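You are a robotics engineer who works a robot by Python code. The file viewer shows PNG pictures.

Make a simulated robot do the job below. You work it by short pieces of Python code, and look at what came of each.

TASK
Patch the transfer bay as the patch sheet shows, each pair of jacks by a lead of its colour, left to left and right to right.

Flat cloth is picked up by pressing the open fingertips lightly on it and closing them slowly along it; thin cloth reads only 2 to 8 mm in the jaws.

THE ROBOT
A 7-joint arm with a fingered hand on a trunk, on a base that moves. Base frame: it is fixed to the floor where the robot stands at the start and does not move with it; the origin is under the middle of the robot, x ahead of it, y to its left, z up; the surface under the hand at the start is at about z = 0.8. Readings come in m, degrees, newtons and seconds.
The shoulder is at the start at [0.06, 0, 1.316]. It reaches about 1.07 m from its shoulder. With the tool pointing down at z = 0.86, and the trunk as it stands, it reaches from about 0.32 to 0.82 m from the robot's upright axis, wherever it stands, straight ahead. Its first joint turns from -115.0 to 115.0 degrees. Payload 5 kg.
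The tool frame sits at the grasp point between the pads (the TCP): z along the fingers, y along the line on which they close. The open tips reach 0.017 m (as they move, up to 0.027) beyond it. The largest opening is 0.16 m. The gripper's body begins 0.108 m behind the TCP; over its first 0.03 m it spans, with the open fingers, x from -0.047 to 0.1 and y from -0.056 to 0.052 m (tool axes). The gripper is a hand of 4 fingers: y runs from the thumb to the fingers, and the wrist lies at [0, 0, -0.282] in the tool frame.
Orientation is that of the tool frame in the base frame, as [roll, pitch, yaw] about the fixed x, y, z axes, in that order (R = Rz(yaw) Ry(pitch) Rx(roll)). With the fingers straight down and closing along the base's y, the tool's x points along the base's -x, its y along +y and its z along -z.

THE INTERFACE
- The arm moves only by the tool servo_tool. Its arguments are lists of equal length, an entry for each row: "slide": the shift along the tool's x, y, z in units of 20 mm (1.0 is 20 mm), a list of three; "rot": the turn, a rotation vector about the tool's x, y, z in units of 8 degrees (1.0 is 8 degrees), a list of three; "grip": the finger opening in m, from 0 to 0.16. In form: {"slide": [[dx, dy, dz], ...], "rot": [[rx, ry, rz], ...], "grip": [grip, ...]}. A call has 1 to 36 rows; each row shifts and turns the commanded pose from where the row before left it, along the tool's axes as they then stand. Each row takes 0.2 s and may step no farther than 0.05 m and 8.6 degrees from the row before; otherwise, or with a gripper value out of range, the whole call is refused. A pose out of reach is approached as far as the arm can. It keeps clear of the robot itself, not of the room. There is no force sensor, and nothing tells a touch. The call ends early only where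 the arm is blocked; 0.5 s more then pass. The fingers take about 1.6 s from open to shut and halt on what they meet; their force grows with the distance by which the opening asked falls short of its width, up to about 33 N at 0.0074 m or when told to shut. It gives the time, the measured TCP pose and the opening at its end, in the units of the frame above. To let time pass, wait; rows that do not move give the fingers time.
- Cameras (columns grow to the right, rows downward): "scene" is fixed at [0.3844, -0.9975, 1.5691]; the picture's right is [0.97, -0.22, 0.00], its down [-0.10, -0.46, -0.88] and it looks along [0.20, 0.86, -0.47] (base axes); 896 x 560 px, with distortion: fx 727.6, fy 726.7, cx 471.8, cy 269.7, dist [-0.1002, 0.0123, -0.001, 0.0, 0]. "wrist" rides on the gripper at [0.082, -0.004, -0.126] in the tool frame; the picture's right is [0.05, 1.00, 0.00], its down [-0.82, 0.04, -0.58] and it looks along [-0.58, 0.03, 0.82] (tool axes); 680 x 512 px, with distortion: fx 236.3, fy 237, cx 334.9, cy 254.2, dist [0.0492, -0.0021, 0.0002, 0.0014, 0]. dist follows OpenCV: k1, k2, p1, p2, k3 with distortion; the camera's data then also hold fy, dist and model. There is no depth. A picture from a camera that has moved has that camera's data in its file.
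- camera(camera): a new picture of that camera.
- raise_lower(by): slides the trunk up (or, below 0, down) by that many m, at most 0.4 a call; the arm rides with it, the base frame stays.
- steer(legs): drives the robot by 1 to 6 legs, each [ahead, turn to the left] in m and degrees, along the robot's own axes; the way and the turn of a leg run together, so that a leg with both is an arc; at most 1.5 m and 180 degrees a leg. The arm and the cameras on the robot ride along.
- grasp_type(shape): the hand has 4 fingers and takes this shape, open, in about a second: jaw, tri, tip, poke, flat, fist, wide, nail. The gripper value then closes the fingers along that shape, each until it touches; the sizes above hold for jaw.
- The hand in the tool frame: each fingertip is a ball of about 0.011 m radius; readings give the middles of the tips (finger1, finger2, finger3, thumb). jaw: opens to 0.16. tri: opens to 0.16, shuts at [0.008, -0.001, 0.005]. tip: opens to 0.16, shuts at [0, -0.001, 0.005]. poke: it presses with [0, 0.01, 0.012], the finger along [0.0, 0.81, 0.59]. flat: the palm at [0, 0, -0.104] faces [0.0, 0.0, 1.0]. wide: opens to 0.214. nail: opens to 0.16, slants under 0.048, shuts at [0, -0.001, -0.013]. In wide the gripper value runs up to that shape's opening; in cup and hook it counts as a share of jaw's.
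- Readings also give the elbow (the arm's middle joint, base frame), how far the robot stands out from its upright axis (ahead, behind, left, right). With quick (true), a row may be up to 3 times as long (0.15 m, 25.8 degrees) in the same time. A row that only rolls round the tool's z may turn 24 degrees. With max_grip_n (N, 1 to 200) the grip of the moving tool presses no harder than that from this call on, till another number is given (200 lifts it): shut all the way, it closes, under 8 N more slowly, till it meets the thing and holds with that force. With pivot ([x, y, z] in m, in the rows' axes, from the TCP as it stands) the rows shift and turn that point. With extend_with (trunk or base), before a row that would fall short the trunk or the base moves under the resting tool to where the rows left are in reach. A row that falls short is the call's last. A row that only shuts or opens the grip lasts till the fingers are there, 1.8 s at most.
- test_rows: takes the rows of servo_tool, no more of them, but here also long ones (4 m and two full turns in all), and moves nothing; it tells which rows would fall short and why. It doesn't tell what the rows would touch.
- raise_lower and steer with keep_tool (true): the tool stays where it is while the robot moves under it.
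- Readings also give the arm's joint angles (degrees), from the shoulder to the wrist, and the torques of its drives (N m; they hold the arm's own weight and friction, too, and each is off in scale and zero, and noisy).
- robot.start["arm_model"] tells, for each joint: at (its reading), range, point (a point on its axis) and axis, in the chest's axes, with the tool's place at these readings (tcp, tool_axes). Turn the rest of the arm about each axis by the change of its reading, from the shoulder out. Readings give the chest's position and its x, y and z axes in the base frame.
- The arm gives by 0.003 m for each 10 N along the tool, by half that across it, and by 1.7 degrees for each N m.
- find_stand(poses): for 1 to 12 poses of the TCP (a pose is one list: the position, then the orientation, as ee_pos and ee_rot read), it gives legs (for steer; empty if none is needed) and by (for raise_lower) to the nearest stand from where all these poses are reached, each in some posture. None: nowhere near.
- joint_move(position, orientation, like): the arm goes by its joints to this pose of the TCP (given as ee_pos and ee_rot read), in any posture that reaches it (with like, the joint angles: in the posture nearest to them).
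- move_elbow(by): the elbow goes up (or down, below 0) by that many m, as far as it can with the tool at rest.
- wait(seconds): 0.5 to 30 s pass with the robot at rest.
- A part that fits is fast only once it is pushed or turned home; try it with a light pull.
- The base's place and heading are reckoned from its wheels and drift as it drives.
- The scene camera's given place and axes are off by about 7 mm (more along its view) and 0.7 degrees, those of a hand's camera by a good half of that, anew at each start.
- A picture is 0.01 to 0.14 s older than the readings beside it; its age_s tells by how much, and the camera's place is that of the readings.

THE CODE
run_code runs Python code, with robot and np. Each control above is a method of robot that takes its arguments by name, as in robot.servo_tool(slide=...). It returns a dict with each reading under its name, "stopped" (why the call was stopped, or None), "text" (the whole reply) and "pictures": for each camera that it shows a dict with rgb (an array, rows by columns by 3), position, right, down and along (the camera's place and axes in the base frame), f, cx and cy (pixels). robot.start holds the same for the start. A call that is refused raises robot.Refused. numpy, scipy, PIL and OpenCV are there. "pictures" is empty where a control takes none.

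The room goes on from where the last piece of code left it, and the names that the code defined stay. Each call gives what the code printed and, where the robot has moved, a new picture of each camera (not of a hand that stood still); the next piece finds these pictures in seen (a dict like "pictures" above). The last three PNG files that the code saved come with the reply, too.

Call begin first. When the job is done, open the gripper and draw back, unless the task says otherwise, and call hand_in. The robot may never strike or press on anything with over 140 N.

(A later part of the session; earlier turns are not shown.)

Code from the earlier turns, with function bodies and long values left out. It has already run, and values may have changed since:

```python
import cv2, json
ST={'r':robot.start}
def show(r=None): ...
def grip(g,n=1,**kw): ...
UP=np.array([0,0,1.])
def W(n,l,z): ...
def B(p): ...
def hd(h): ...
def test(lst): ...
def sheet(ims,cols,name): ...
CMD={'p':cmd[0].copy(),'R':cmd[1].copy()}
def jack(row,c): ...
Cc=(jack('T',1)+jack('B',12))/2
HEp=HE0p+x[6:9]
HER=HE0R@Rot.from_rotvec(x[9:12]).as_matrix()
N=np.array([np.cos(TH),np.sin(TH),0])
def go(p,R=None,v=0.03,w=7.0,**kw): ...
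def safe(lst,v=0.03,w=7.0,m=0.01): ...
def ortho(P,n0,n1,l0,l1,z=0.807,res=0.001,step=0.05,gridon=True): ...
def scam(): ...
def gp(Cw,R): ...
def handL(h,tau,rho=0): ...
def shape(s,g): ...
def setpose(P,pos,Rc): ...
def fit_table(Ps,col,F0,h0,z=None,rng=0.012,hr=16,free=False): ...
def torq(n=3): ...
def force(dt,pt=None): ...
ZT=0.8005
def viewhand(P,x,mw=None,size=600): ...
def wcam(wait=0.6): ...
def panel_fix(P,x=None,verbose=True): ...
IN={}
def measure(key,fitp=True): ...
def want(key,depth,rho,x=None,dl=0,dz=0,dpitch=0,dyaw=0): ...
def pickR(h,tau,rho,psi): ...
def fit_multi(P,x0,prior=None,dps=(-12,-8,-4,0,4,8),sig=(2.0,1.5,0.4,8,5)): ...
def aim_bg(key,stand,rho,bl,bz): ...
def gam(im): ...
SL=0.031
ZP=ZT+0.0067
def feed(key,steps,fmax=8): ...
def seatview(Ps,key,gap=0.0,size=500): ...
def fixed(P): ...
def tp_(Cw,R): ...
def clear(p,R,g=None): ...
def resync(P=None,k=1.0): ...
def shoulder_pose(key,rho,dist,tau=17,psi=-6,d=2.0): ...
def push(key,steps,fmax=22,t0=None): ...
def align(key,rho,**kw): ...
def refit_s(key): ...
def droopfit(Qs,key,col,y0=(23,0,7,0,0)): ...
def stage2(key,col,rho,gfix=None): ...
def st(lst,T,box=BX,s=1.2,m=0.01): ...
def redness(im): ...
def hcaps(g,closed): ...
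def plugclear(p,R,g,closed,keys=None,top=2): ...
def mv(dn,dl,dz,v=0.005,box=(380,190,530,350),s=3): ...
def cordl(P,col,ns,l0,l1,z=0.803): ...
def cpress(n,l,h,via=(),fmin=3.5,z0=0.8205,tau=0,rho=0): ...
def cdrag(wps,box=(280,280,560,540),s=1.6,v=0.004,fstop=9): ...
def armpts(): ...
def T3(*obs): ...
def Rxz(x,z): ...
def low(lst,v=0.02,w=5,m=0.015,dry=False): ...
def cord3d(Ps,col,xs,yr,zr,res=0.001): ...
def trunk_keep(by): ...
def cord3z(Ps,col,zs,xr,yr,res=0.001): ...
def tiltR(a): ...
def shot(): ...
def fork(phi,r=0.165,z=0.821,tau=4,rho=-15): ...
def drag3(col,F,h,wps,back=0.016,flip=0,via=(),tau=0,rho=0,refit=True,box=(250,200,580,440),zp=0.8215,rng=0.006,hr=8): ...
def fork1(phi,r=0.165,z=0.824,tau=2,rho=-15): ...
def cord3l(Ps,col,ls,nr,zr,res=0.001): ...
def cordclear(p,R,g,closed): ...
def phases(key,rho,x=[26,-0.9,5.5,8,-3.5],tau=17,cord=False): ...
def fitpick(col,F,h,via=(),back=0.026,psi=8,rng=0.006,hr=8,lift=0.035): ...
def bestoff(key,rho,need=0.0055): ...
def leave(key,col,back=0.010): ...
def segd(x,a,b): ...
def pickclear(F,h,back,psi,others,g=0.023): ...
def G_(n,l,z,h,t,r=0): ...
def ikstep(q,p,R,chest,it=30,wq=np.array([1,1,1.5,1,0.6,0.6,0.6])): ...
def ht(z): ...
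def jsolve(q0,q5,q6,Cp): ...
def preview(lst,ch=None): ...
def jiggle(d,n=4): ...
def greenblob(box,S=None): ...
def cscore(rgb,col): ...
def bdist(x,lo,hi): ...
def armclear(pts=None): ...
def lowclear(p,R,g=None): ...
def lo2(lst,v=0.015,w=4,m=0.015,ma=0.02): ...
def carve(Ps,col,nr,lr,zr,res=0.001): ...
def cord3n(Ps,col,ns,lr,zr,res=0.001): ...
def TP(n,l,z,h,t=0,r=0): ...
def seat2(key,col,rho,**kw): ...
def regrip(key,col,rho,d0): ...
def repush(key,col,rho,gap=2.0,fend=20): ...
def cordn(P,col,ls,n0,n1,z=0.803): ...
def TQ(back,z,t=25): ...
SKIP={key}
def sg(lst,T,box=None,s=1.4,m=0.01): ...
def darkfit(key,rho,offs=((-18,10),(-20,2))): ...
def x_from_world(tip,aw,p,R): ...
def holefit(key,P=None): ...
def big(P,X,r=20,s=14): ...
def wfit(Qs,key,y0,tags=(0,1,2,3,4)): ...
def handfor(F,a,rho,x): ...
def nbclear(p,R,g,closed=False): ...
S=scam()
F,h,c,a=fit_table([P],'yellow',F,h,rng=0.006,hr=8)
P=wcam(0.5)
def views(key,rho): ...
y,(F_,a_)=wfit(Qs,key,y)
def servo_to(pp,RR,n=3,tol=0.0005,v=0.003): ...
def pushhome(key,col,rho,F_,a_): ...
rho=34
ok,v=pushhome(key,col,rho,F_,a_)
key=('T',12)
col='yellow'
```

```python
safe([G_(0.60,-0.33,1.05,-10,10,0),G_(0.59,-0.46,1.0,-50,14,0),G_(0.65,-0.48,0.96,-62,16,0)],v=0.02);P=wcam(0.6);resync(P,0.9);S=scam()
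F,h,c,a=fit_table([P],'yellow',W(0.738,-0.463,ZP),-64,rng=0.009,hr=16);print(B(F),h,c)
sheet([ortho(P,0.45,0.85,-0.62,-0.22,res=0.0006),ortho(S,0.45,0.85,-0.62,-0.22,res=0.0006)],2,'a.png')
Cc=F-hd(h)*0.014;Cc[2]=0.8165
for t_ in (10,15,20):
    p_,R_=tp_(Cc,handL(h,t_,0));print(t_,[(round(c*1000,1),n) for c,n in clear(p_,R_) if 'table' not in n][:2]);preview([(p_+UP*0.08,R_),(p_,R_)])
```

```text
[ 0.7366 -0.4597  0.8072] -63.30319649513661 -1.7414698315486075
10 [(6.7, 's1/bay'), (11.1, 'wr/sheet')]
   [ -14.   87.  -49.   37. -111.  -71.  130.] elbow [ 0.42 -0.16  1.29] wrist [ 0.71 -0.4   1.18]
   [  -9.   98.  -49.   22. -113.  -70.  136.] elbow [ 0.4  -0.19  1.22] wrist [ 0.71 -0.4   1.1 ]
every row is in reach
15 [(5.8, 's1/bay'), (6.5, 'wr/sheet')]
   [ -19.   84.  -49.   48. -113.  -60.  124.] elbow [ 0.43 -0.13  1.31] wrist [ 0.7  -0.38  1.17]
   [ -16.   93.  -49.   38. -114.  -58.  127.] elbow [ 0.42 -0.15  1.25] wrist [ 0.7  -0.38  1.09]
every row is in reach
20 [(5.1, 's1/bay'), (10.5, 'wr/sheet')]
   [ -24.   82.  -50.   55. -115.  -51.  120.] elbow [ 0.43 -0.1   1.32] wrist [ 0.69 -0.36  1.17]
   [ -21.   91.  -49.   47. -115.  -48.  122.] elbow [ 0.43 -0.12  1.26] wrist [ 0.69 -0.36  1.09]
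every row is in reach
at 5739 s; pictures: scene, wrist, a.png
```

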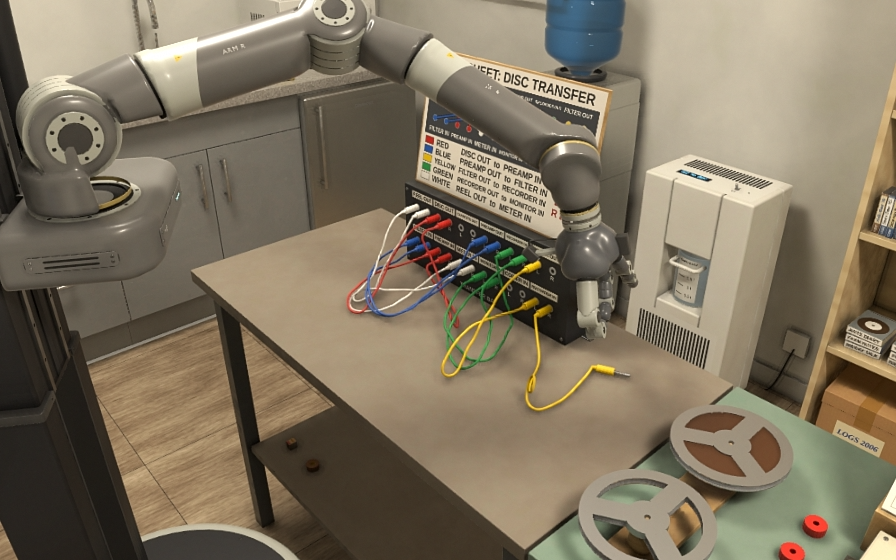

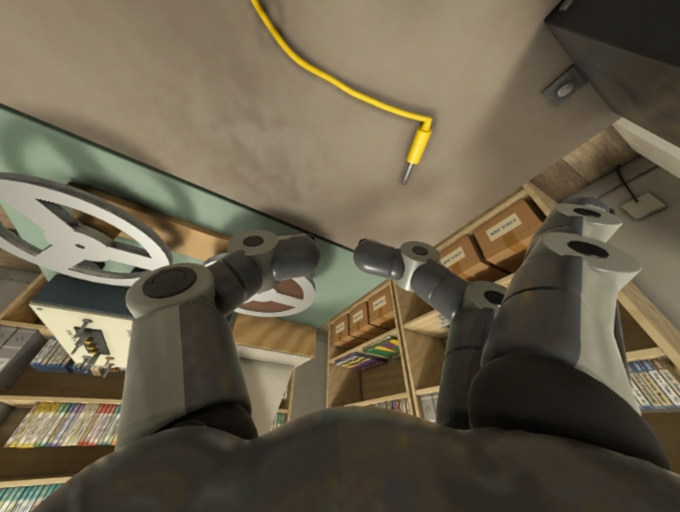

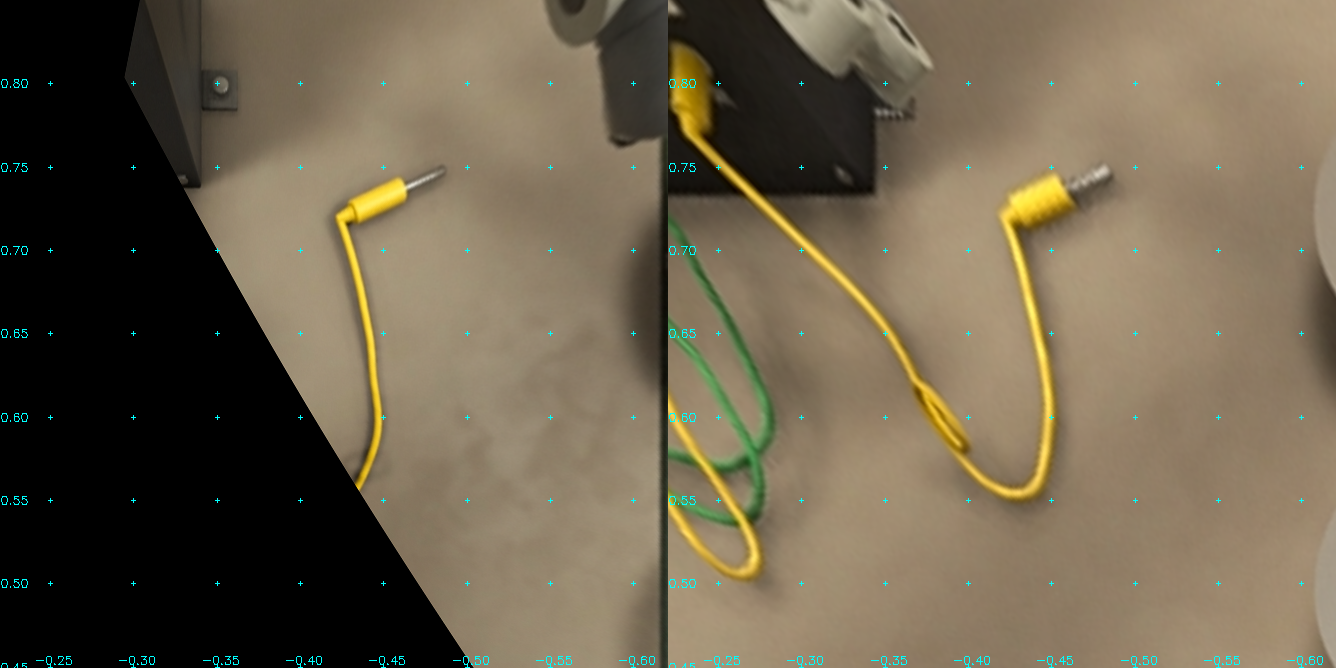

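```python
shape('tip',0.004)
for fl,t_,r_ in ((-7,8,8),(-7,6,10),(-8,10,10),(-10,4,12)):
    p_,R_=tp_(Cc,handL(h+fl,t_,r_));print((fl,t_,r_),[(round(c*1000,1),n) for c,n in clear(p_,R_) if 'table' not in n][:2],[(round(c*1000,1),n) for c,n in clear(p_+UP*0.08,R_) if 'table' not in n][:2]);preview([(p_+UP*0.08,R_),(p_,R_)])
```

```text
(-7, 8, 8) [(20.7, 's1/bay'), (29.1, 's1k/bay')] [(20.7, 's1/bay'), (27.2, 's1k/sheet')]
   [ -14.   84.  -48.   45. -103.  -66.  126.] elbow [ 0.42 -0.16  1.31] wrist [ 0.68 -0.42  1.18]
   [ -11.   93.  -47.   35. -104.  -63.  129.] elbow [ 0.41 -0.18  1.25] wrist [ 0.68 -0.42  1.1 ]
every row is in reach
(-7, 6, 10) [(21.7, 's1/bay'), (32.2, 's1k/bay')] [(21.7, 's1/bay'), (28.7, 's1k/sheet')]
   [ -13.   84.  -47.   44. -101.  -68.  125.] elbow [ 0.41 -0.17  1.31] wrist [ 0.67 -0.44  1.18]
   [  -9.   93.  -46.   34. -101.  -65.  127.] elbow [ 0.4  -0.19  1.25] wrist [ 0.67 -0.44  1.1 ]
every row is in reach
(-8, 10, 10) [(22.4, 's1/bay'), (28.7, 's1k/bay')] [(22.4, 's1/bay'), (26.4, 's1k/sheet')]
   [ -17.   82.  -47.   51. -102.  -61.  122.] elbow [ 0.42 -0.15  1.32] wrist [ 0.67 -0.42  1.17]
   [ -14.   91.  -47.   43. -102.  -57.  123.] elbow [ 0.42 -0.16  1.26] wrist [ 0.67 -0.42  1.09]
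every row is in reach
(-10, 4, 12) [(28.2, 's1/bay'), (38.2, 's1k/bay')] [(28.2, 's1/bay'), (33.3, 's1k/sheet')]
   [-12.  84. -47.  44. -98. -69. 126.] elbow [ 0.41 -0.18  1.31] wrist [ 0.67 -0.44  1.18]
   [ -8.  94. -46.  33. -98. -66. 129.] elbow [ 0.4  -0.2   1.24] wrist [ 0.67 -0.44  1.1 ]
every row is in reach
at 5746 s; pictures: scene, wrist
```

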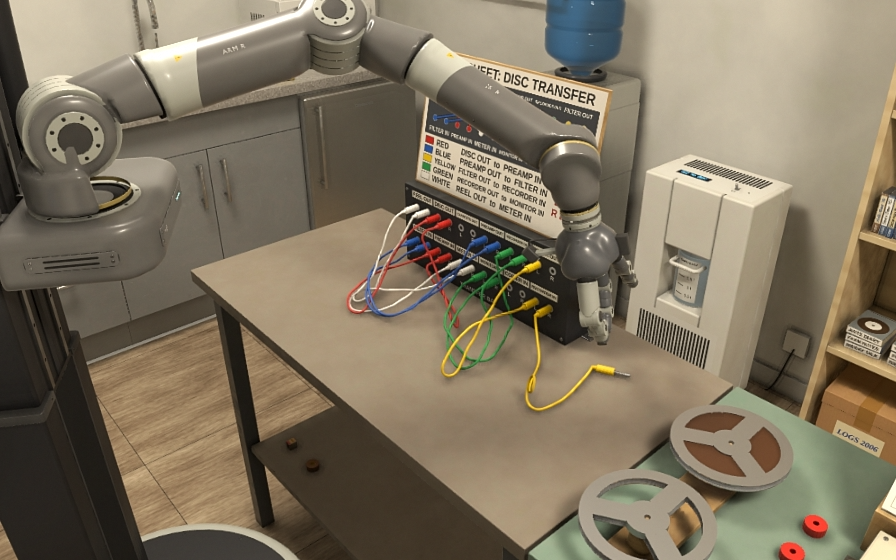

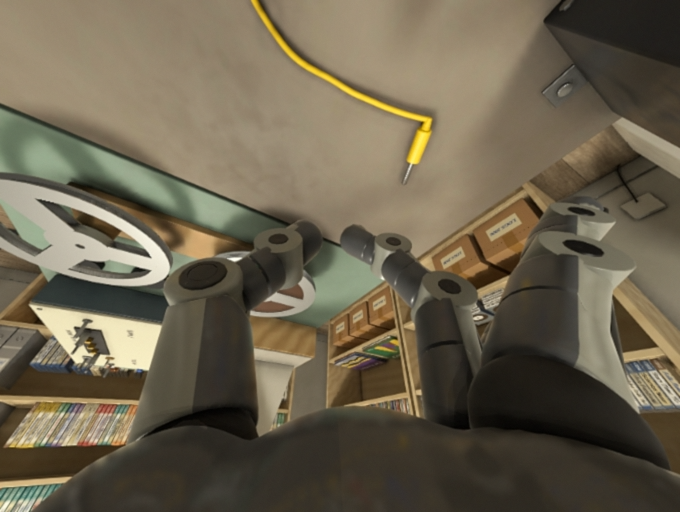

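```python
F,h=drag3('yellow',F,h,[(0.705,-0.48,-63),(0.66,-0.505,-64),(0.605,-0.515,-66)],back=0.014,flip=-7,tau=8,rho=8,box=(430,290,705,490),rng=0.003,zp=0.8225)
```

```text
look [ 0.7352 -0.4599  0.8072] -64.3 -1.22
press [-0.1  0.6  2. ] 0.8227 0.0044
press [0.4 0.5 2.5] 0.8224 0.0049
after [ 0.6094 -0.5272  0.8072] -74.5 -1.22
at 5769 s; pictures: scene, wrist, o.png, v.png
```

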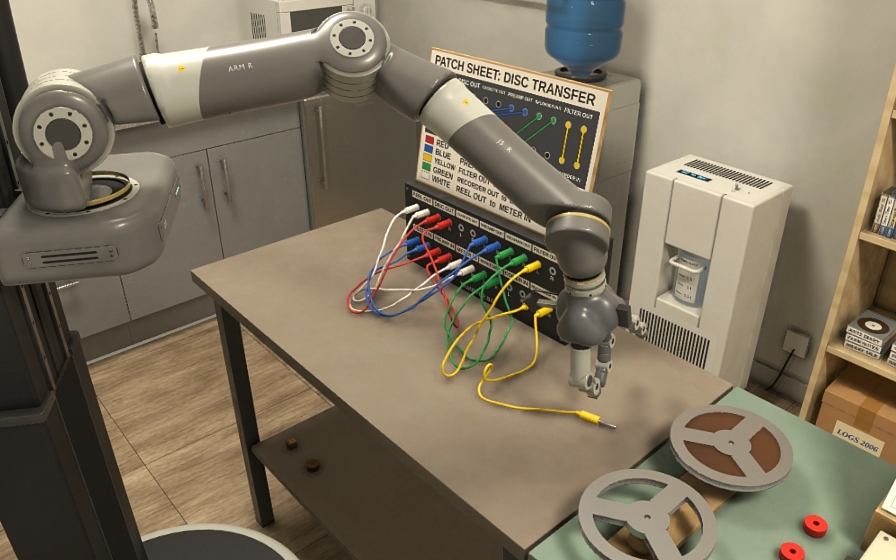

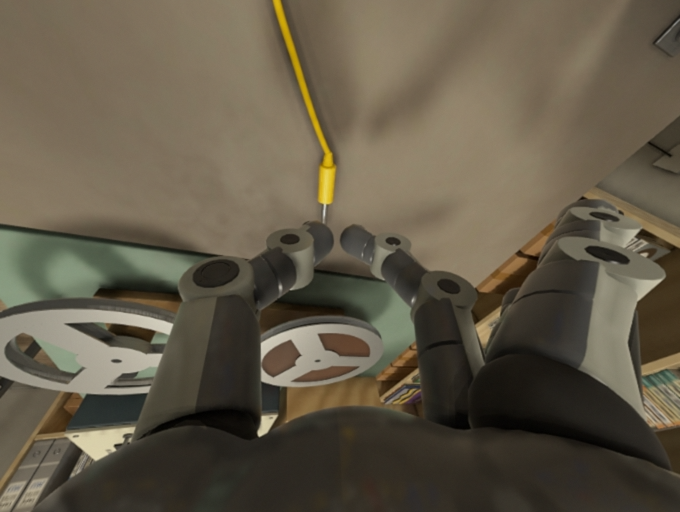

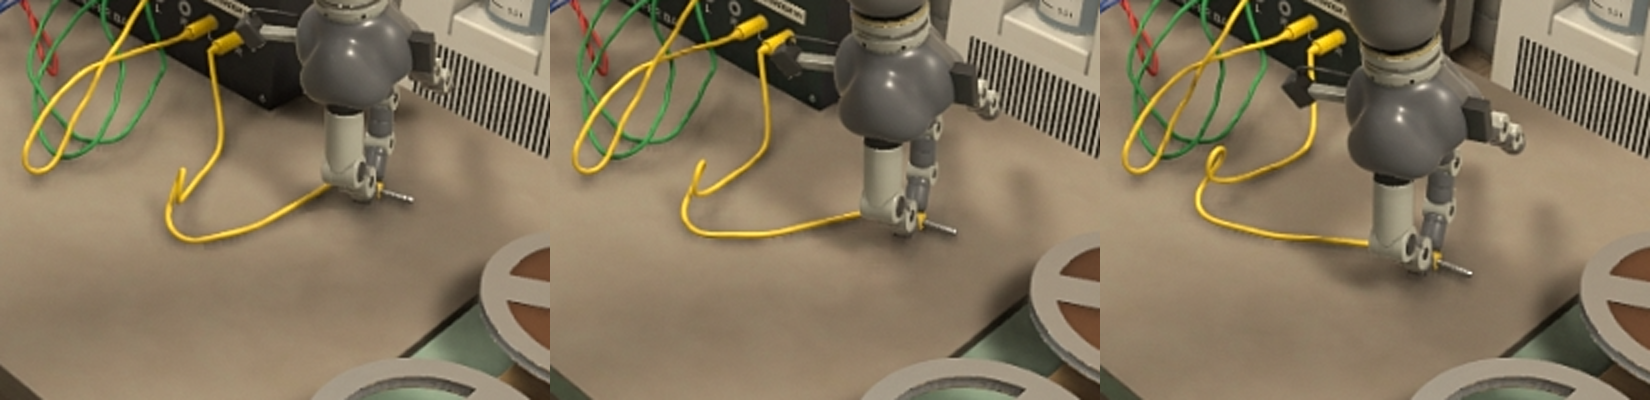

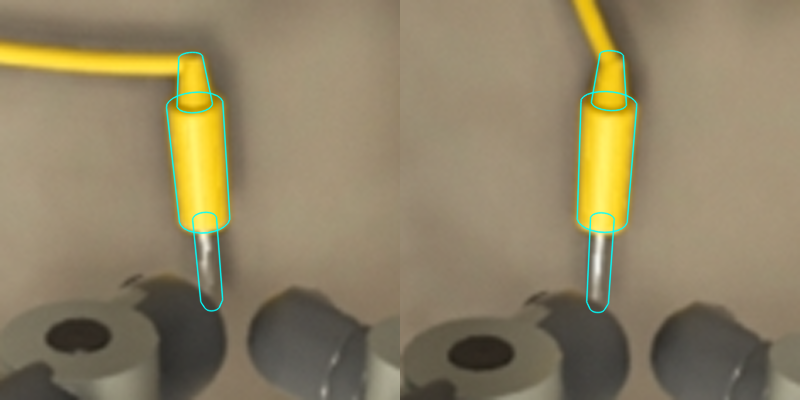

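```python
R=pickR(h,10,1.8,8);Cw=F-hd(h)*0.026;Cw[2]=ZT+0.013
xs_=np.array([23.5,-1,6,-1.5,0.3])
for r_ in (28,30,32):
    p2,R2=want(key,0.012,r_,x=xs_,dpitch=0.5,dyaw=0.7);print(r_,nbclear(p2,R2,0.004,True),nbclear(p2,R2,0.019,False))
    preview([gp(Cw+UP*0.06,R),gp(Cw,R),G_(0.60,-0.48,0.89,-55,8,4),G_(0.60,-0.42,0.95,-30,8,12),G_(0.62,-0.35,0.99,0,8,24),G_(0.648,-0.306,0.985,5,8,r_),(p2,R2)][-3:])
print(test([gp(Cw+UP*0.06,R),gp(Cw,R)])[:60])
```

```text
28 (8.7, 'fi', ('T', 11)) (7.7, 'fi', ('T', 11))
   [-12.  68. -38.  70. -92. -90.  49.] elbow [ 0.4  -0.17  1.42] wrist [ 0.58 -0.46  1.23]
   [-13.  70. -37.  64. -89. -95.  52.] elbow [ 0.4  -0.16  1.4 ] wrist [ 0.62 -0.43  1.22]
   [  -8.   85.  -35.   32.  -88. -108.   79.] elbow [ 0.4 -0.2  1.3] wrist [ 0.7  -0.42  1.19]
every row is in reach
30 (9.6, 'fi', ('T', 11)) (8.6, 'fi', ('T', 11))
   [-12.  68. -38.  70. -92. -90.  49.] elbow [ 0.4  -0.17  1.42] wrist [ 0.58 -0.46  1.23]
   [-12.  71. -36.  62. -87. -98.  54.] elbow [ 0.4  -0.17  1.4 ] wrist [ 0.62 -0.44  1.22]
   [  -6.   87.  -34.   28.  -86. -111.   82.] elbow [ 0.4  -0.21  1.29] wrist [ 0.7  -0.43  1.18]
every row is in reach
32 (10.5, 'fi', ('T', 11)) (9.5, 'fi', ('T', 11))
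   [-12.  68. -38.  70. -92. -90.  49.] elbow [ 0.4  -0.17  1.42] wrist [ 0.58 -0.46  1.23]
   [ -11.   73.  -36.   60.  -86. -101.   56.] elbow [ 0.4  -0.18  1.39] wrist [ 0.62 -0.45  1.21]
   [  -3.   91.  -33.   20.  -83. -116.   87.] elbow [ 0.39 -0.22  1.27] wrist [ 0.7  -0.44  1.18]
every row is in reach
every row is in reach
fingertips at the last pose, as now be
at 5769 s; pictures: scene, wrist
```

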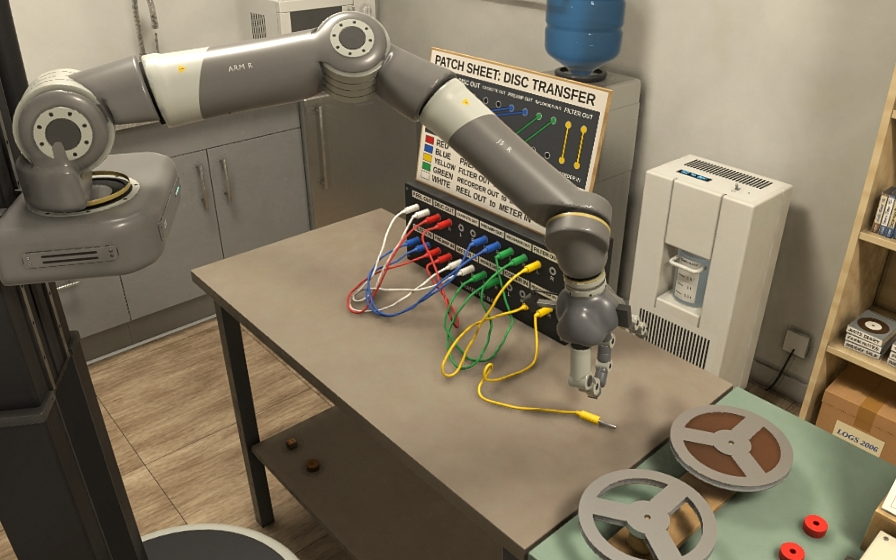

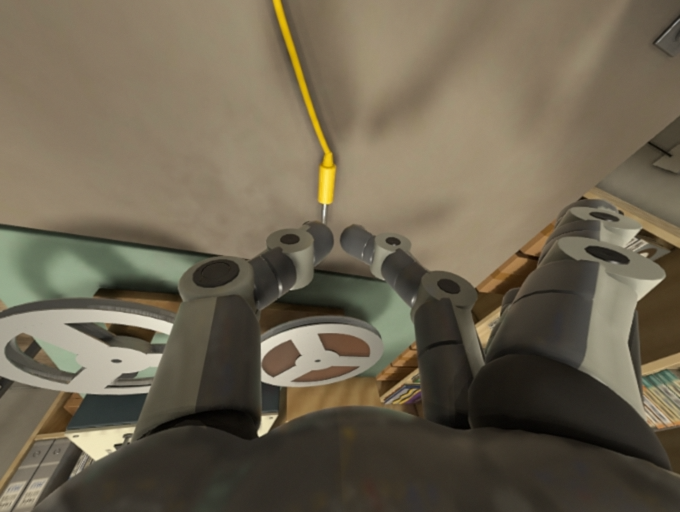

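```python
rho=27
v=fitpick(col,F,h,back=0.026,psi=8,rng=0.004)
sheet(v,min(4,len(v)),'v.png');show();print(IN['x'])
```

```text
fit [ 0.6085 -0.5263  0.8072] -74.5 -1.11
fit [ 0.6085 -0.5263  0.8072] -74.5 0 shift [0. 0. 0.] off [-0.0138 -1.2545 -0.4983] [-12.8, 84.7, -45.1, 61.8, -104.3, -52.3, 102.5]
  z 0.8147 cmd 0.8145 f [-0.2  0.1 -0.2]
  z 0.8141 cmd 0.8133 f [-0.1 -0.1  0.3]
  z 0.8141 cmd 0.8121 f [0.1 0.3 0.6]
  z 0.8125 cmd 0.8109 f [ 0.1  0.  -0.3]
  z 0.8122 cmd 0.8097 f [-0.2  0.2  2.2]
  z 0.8126 cmd 0.8085 f [0.1 0.9 4.7]
pinch-aim [-0.9 -1.1 -0.9]
  cands [(43.5, 27.1, 10.6), (43.4, 27.1, 10.6), (37.6, 28.5, 12.2)]
width 0.0088 0.0057 x [27.12 -0.7   6.09 10.62 -3.29] {0: (6.0, 0.08), 1: (4.0, 0.29), 2: (10.9, 0.32), 3: (11.0, -0.12), 4: (3.0, -0.35), 5: (6.4, 0.17)}
t 5794.3 p [0.7752, -0.1371, 0.8303] [178.4, 9.9, 142.6] g 0.0057 q [-13.1, 84.2, -45.5, 62.2, -104.1, -52.8, 102.6]
[27.1155 -0.6989  6.0949 10.6225 -3.289 ]
at 5794 s; pictures: scene, wrist, v.png
```

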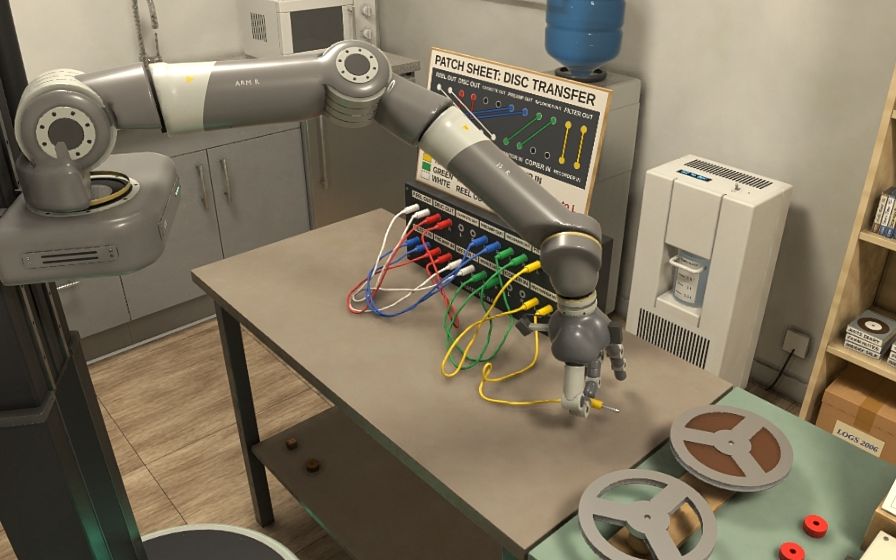

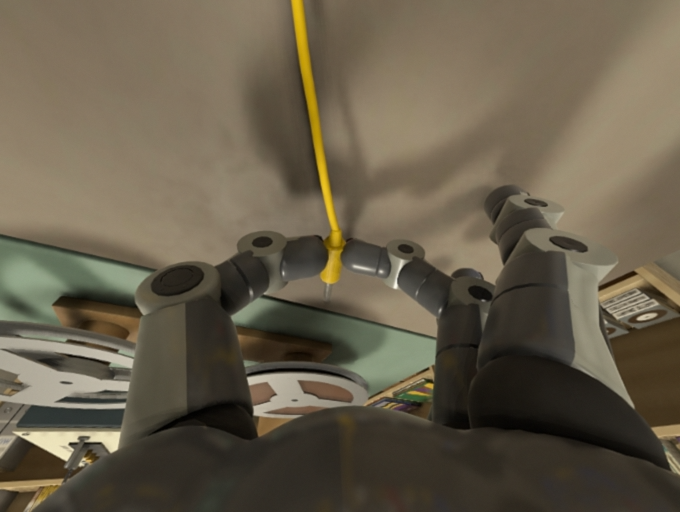

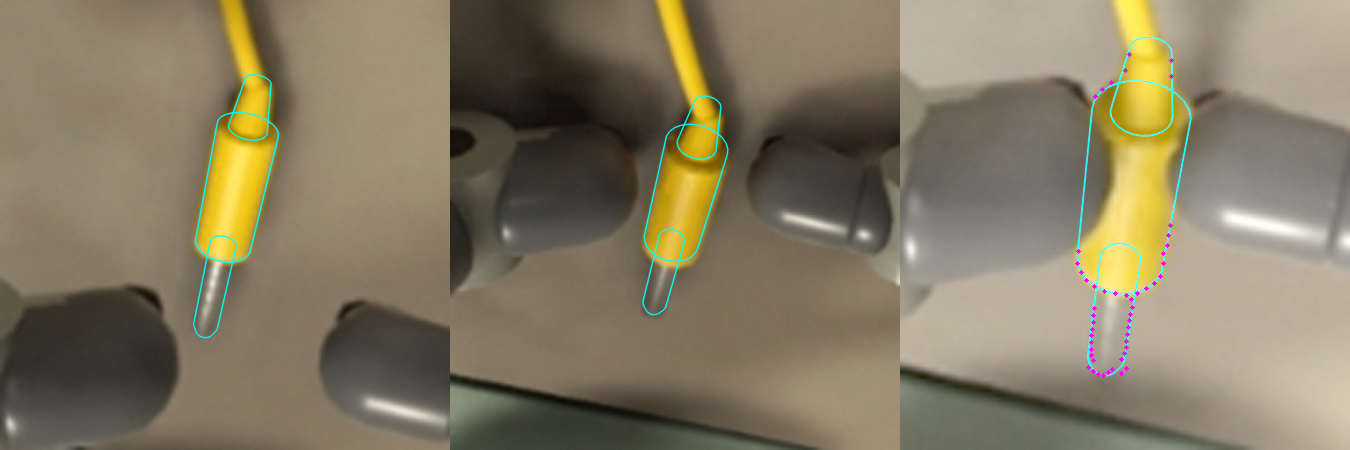

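```python
lst=[G_(0.60,-0.48,0.89,-52,8,4),G_(0.605,-0.42,0.94,-27,8,10),G_(0.62,-0.35,0.972,0,8,20)]
ims=[];BX=(400,190,700,490)
for q_ in lst: st([q_],3.5,BX,1.45)
P=wcam(0.5);x,info,mw=fit_multi(P,IN['x'],dps=(-9,-6,-3,0));print(x.round(2))
sheet(ims+[cv2.resize(gam(viewhand(P,x,mw,450)),ims[0].shape[1::-1])],4,'v.png')
```

```text
w 0.0057 [ 0.6  -0.48  0.89]
w 0.0057 [ 0.605 -0.42   0.94 ]
w 0.0057 [ 0.62  -0.35   0.972]
  cands [(59.0, 26.4, 9.7), (58.6, 26.4, 9.8), (58.5, 26.4, 9.7), (58.3, 26.4, 9.7)]
[26.41 -0.83  5.88  9.74 -2.81]
at 5806 s; pictures: scene, wrist, v.png
```

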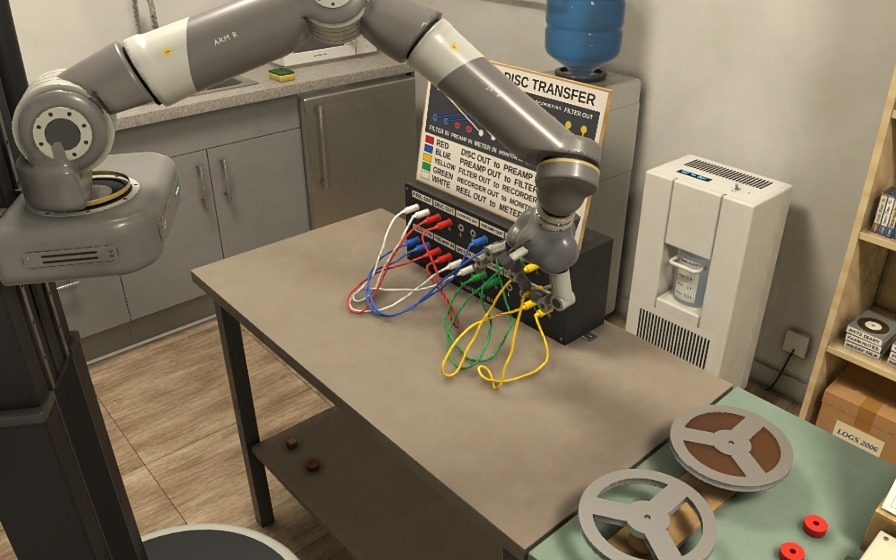

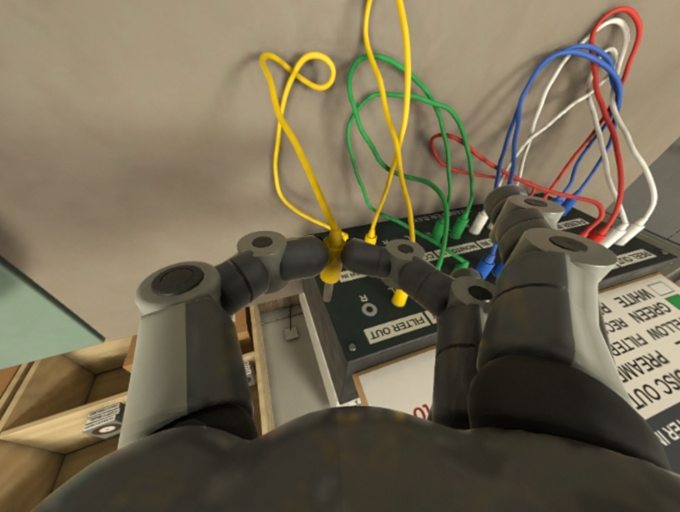

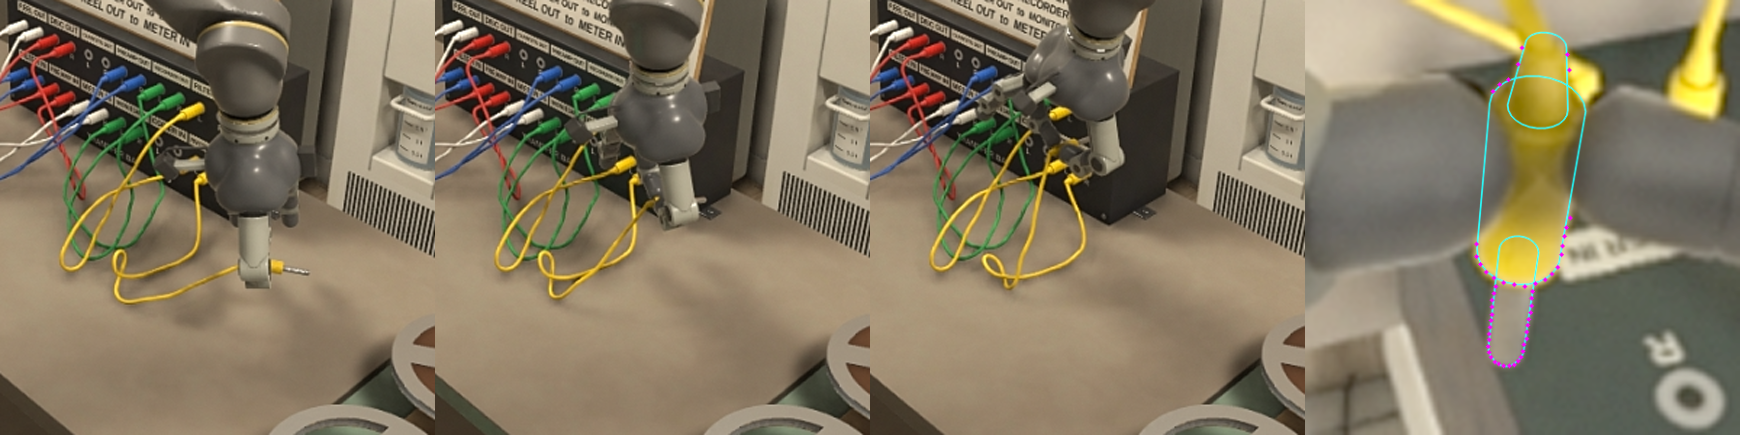

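```python
IN['x']=x.copy();SKIP.clear();SKIP.add(key)
safe([G_(0.648,-0.315,0.97,3,9,27),aim_bg(key,-0.02,rho,-0.018,0.012)],v=0.012,w=4,m=0.004);P=wcam(0.6);resync(P,0.9)
x,v0=darkfit(key,rho,offs=((-18,10),(-20,2)));sheet(v0,4,'a.png');IN['x']=x.copy()
p2,R2=want(key,0.012,rho);print([(round(c*1000,1),n) for c,n in clear(p2,R2)[:3]],nbclear(p2,R2,0.004,True),test([(p2,R2)])[:90].split('\n')[0])
```

```text
cands [(57.6, 25.9, 9.6, -2.9), (57.5, 25.9, 9.6, -2.9), (57.5, 25.9, 9.6, -2.9), (57.5, 25.8, 9.5, -2.9), (57.4, 25.9, 9.6, -2.9), (57.4, 25.9, 9.6, -2.9)]
x [25.92 -0.75  5.52  9.61 -2.92] {0: (7.0, -0.37), 1: (4.0, -0.5), 2: (20.0, -0.12), 3: (11.0, -0.29), 4: (3.0, -0.38), 5: (9.0, 0.14)} w 0.0057
[(5.5, 's3/bay'), (24.0, 's3/sheet'), (28.8, 'thk/bay')] (9.3, 'fi', ('T', 11)) every row is in reach
at 5811 s; pictures: scene, wrist, a.png
```

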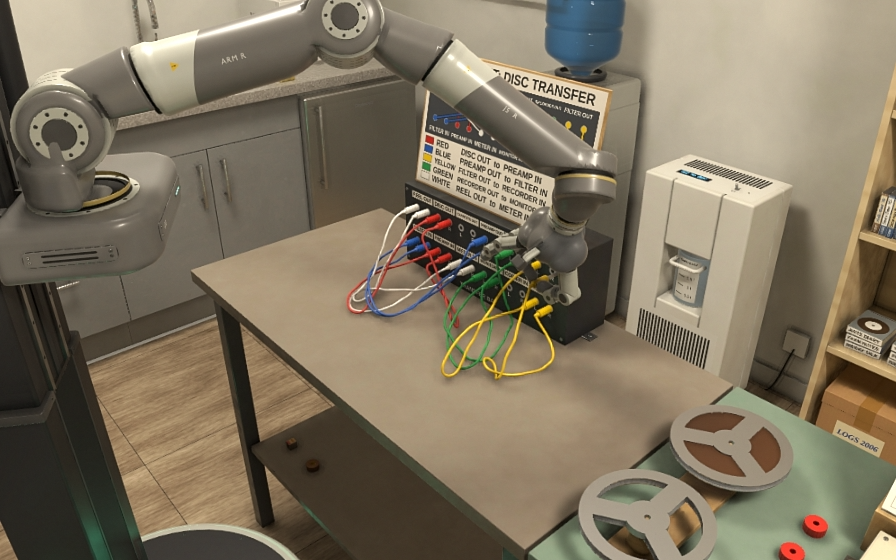

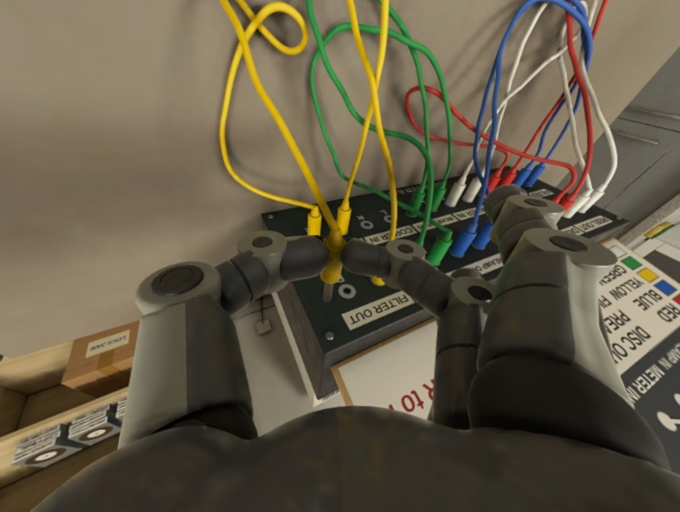

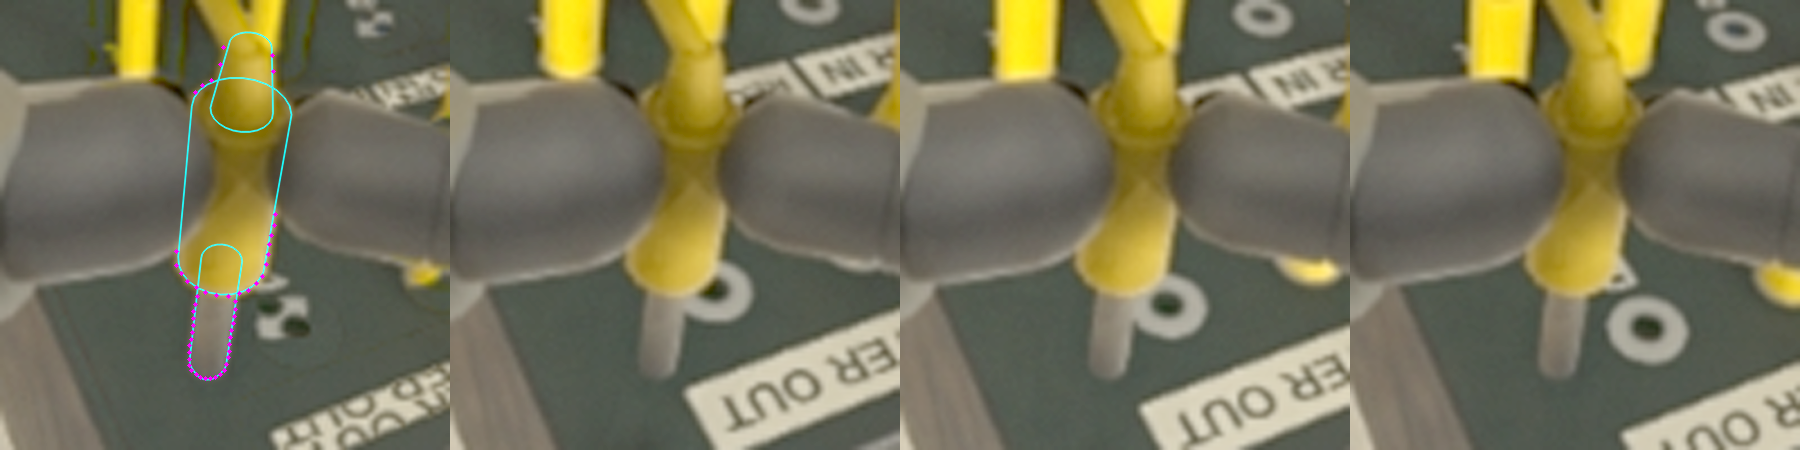

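```python
IN['x']=np.array([26.2,-0.8,5.8,9.65,-2.87])
v=align(key,rho);print('w',ST['r']['grip_width']);sheet([gam(i) for i in v],len(v),'v.png')
```

```text
no rings
  x [26.2  -0.8   5.8   9.65 -2.87] tip-hole [-11.58  -1.19   0.3 ] axis deg [-0.2  0. ] 
  rings B10  corr [-0.89  0.33 -0.52] rms 0.02
  x [26.2  -0.8   5.8   9.65 -2.87] tip-hole [-4.46 -0.69 -0.68] axis deg [ 0.3 -0. ] 
  rings B10  corr [-0.67  0.66 -0.01] rms 0.02
  x [26.2  -0.8   5.8   9.65 -2.87] tip-hole [-2.85  0.32 -0.46] axis deg [-0.2 -0.4] 
  rings B10  corr [-0.62  0.56 -0.05] rms 0.02
  x [26.2  -0.8   5.8   9.65 -2.87] tip-hole [-3.39  0.26  1.89] axis deg [0.3 0.3] 
w 0.0057
at 5818 s; pictures: scene, wrist, v.png
```

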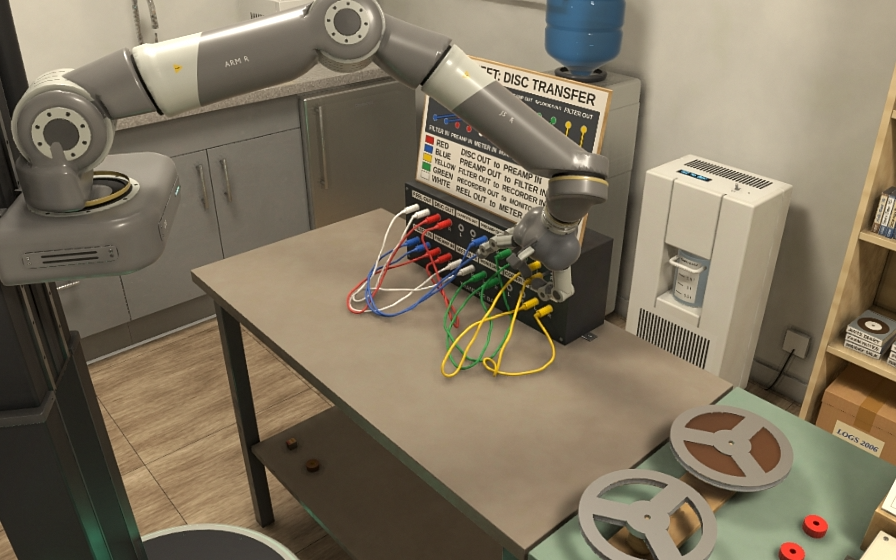

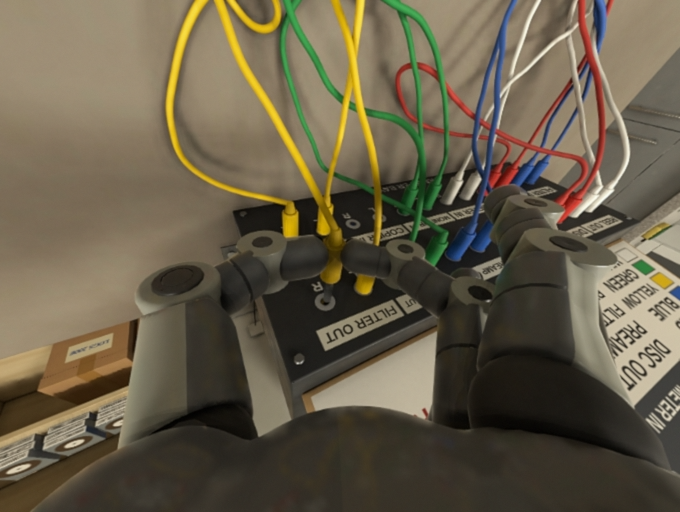

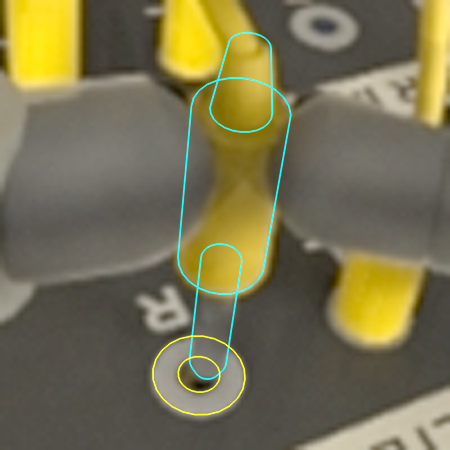

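```python
for i in range(5):
    e=IN['e']
    if np.hypot(*e[1:])<0.55: break
    go(CMD['p']-W(0,e[1],e[2])*0.001*0.55,v=0.0015);im=measure(key,False)
v=[im];IN['t0']=torq(3)
if np.hypot(*IN['e'][1:])<0.8:
    for s_ in (2.5,2,2,2,1.5,1.5):
        if ST['r']['grip_width']<0.003 or IN['e'][0]>7.3: break
        e=IN['e'];go(CMD['p']+W(s_,-0.4*e[1],-0.4*e[2])*0.001,v=0.0015);v.append(measure(key,False));f=force(torq(2)-IN['t0']);print('f',f.round(1),ST['r']['grip_width'])
        if f[0]<-2.5 or np.hypot(*IN['e'][1:])>1.6: break
x,d=refit_s(key);sheet([gam(i) for i in v][-4:],4,'v.png')
```

```text
rings B10  corr [-1.13  0.94 -0.03] rms 0.02
  x [26.2  -0.8   5.8   9.65 -2.87] tip-hole [-3.64 -0.2   1.21] axis deg [0.4 0.3] 
  rings B10  corr [-1.29  0.7  -0.38] rms 0.02
  x [26.2  -0.8   5.8   9.65 -2.87] tip-hole [-3.22  0.14 -0.38] axis deg [0.3 0.3] 
  rings B10  corr [-1.    0.47 -0.43] rms 0.02
  x [26.2  -0.8   5.8   9.65 -2.87] tip-hole [-1.85  0.12 -0.42] axis deg [0.3 0.3] 
f [ 0.1  0.3 -0.1] 0.0057
  rings B10  corr [-0.36  0.53  0.1 ] rms 0.01
  x [26.2  -0.8   5.8   9.65 -2.87] tip-hole [ 1.07  0.26 -0.63] axis deg [0.4 0.3] 
f [ 0.1  0.2 -0.8] 0.0057
  rings B10  corr [-1.25  0.9  -0.12] rms 0.02
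  x [26.2  -0.8   5.8   9.65 -2.87] tip-hole [ 2.64  0.21 -0.02] axis deg [0.3 0.3] 
f [-0.3 -0.3  0.3] 0.0057
  rings B10  corr [-0.81  0.63 -0.09] rms 0.02
  x [26.2  -0.8   5.8   9.65 -2.87] tip-hole [ 4.98 -0.42 -0.54] axis deg [0.3 0.3] 
f [ 0.   0.4 -0.3] 0.0057
  rings B10  corr [-1.39  0.79 -0.3 ] rms 0.02
  x [26.2  -0.8   5.8   9.65 -2.87] tip-hole [ 5.98 -0.68  0.95] axis deg [0.3 0.3] 
f [-0.1  0.  -0.2] 0.0057
  rings B10  corr [-0.82  0.56 -0.15] rms 0.02
  x [26.2  -0.8   5.8   9.65 -2.87] tip-hole [ 7.76 -0.44  0.35] axis deg [0.2 0.2] 
f [-0.1  0.3 -0.9] 0.0057
refit [25.1 -0.9  5.1  8.3 -2.5] 23.9 depth 6.6
at 5837 s; pictures: scene, wrist, v.png
```

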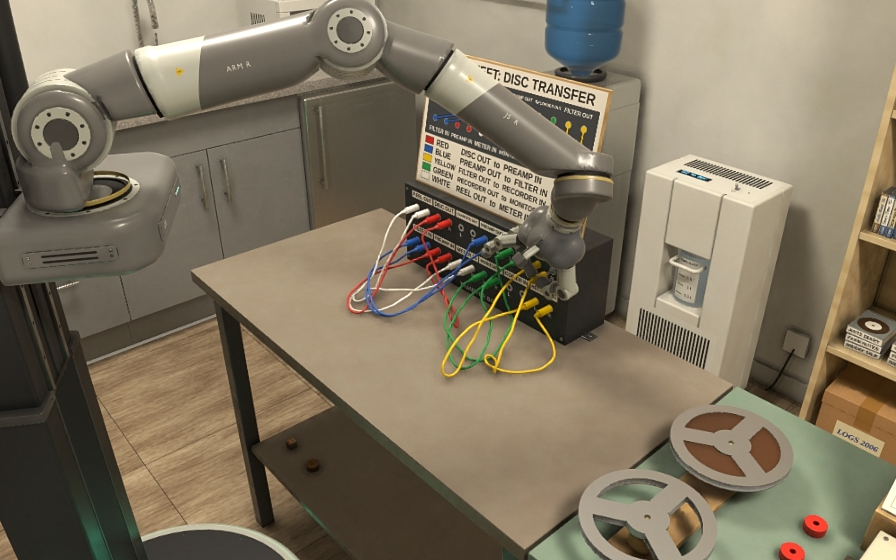

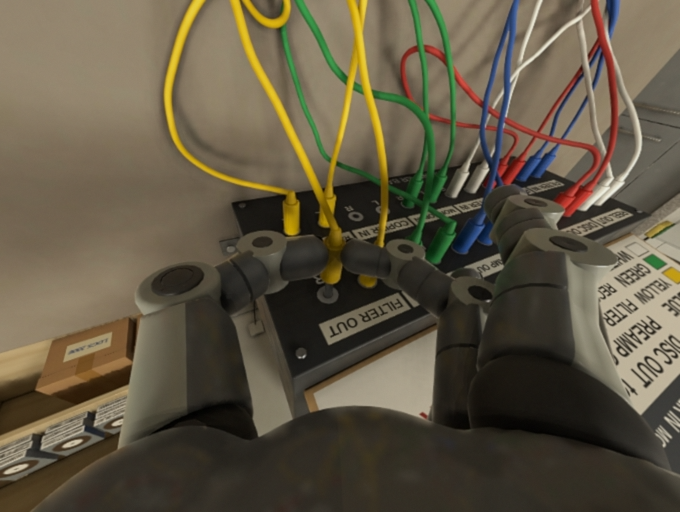

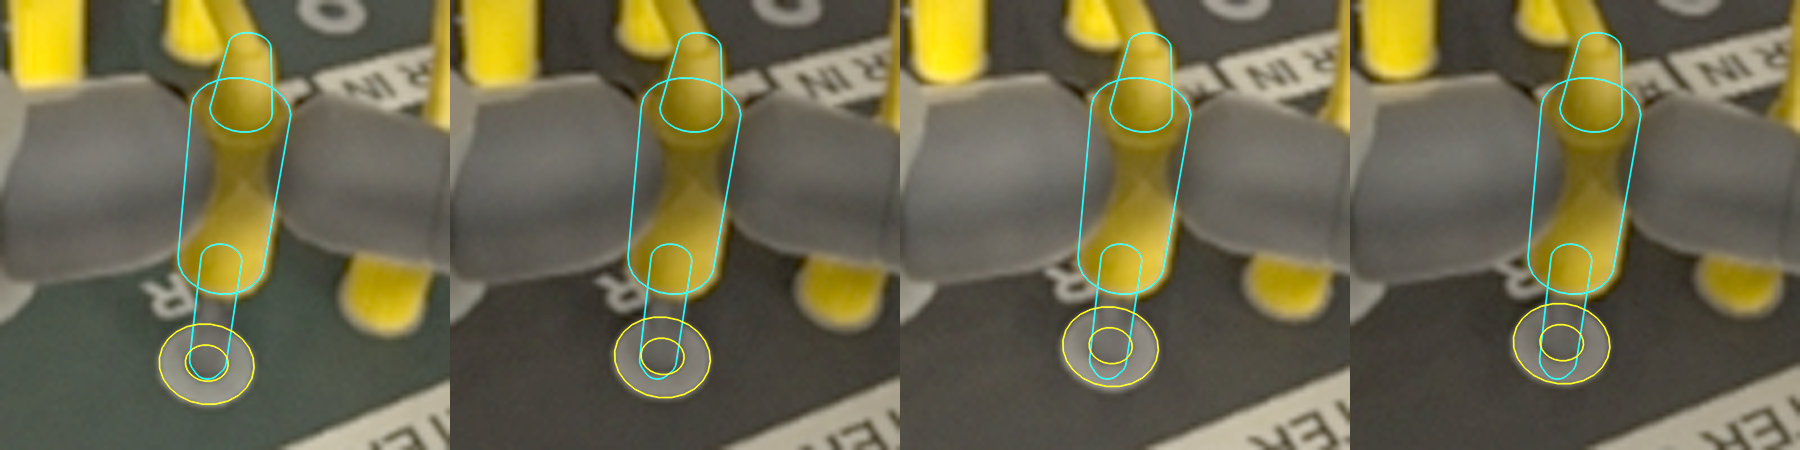

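```python
v=feed(key,[1.0],fmax=6)
grip(0.0,max_grip_n=21);print(ST['r']['grip_width'],force(torq(2)-IN['t0']).round(1))
for i in range(7):
    v+=feed(key,[1.2],fmax=10);f=force(torq(2)-IN['t0'])
    if IN['e'][0]>12.2 or clear(IN['p'],IN['R'])[0][0]<0.004 or np.linalg.norm(f)>10 or ST['r']['grip_width']<0.002: break
x,d=refit_s(key);sheet([gam(i) for i in v][-4:],4,'v.png')
```

```text
rings B10  corr [-1.15  0.44 -0.54] rms 0.02
  x [26.2  -0.8   5.8   9.65 -2.87] tip-hole [ 8.92 -0.7  -0.16] axis deg [0.3 0.2] 
force [-0.3  0.3 -0.7] 0.0057 clear [(9.4, 's3/bay'), (27.8, 's3/sheet')]
0.0045 [-0.2  0.1 -0.8]
  rings B10  corr [-1.5   0.79 -0.35] rms 0.02
  x [26.2  -0.8   5.8   9.65 -2.87] tip-hole [10.74 -0.08 -0.4 ] axis deg [0.2 0.2] 
force [-1.9 -0.8 -1.7] 0.0032 clear [(7.5, 's3/bay'), (26.0, 's3/sheet')]
  rings B10  corr [-0.53  0.05 -0.44] rms 0.01
  x [26.2  -0.8   5.8   9.65 -2.87] tip-hole [10.57 -0.18  0.12] axis deg [0.2 0.2] 
force [-2.4 -1.5 -2.6] 0.003 clear [(7.5, 's3/bay'), (25.9, 's3/sheet')]
  rings B10  corr [-0.89  0.22 -0.58] rms 0.01
  x [26.2  -0.8   5.8   9.65 -2.87] tip-hole [11.29 -0.56 -0.14] axis deg [0.2 0.2] 
force [-3.8 -1.2 -2. ] 0.003 clear [(6.8, 's3/bay'), (25.2, 's3/sheet')]
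  rings B10  corr [-1.3   1.03  0.01] rms 0.02
  x [26.2  -0.8   5.8   9.65 -2.87] tip-hole [13.04 -0.82 -0.67] axis deg [0.3 0.2] 
force [-4.4 -0.7 -2. ] 0.0025 clear [(5.2, 's3/bay'), (23.7, 's3/sheet')]
refit [25.3 -1.1  4.9 10.9 -1.3] 16.8 depth 12.2
at 5854 s; pictures: scene, wrist, v.png
```

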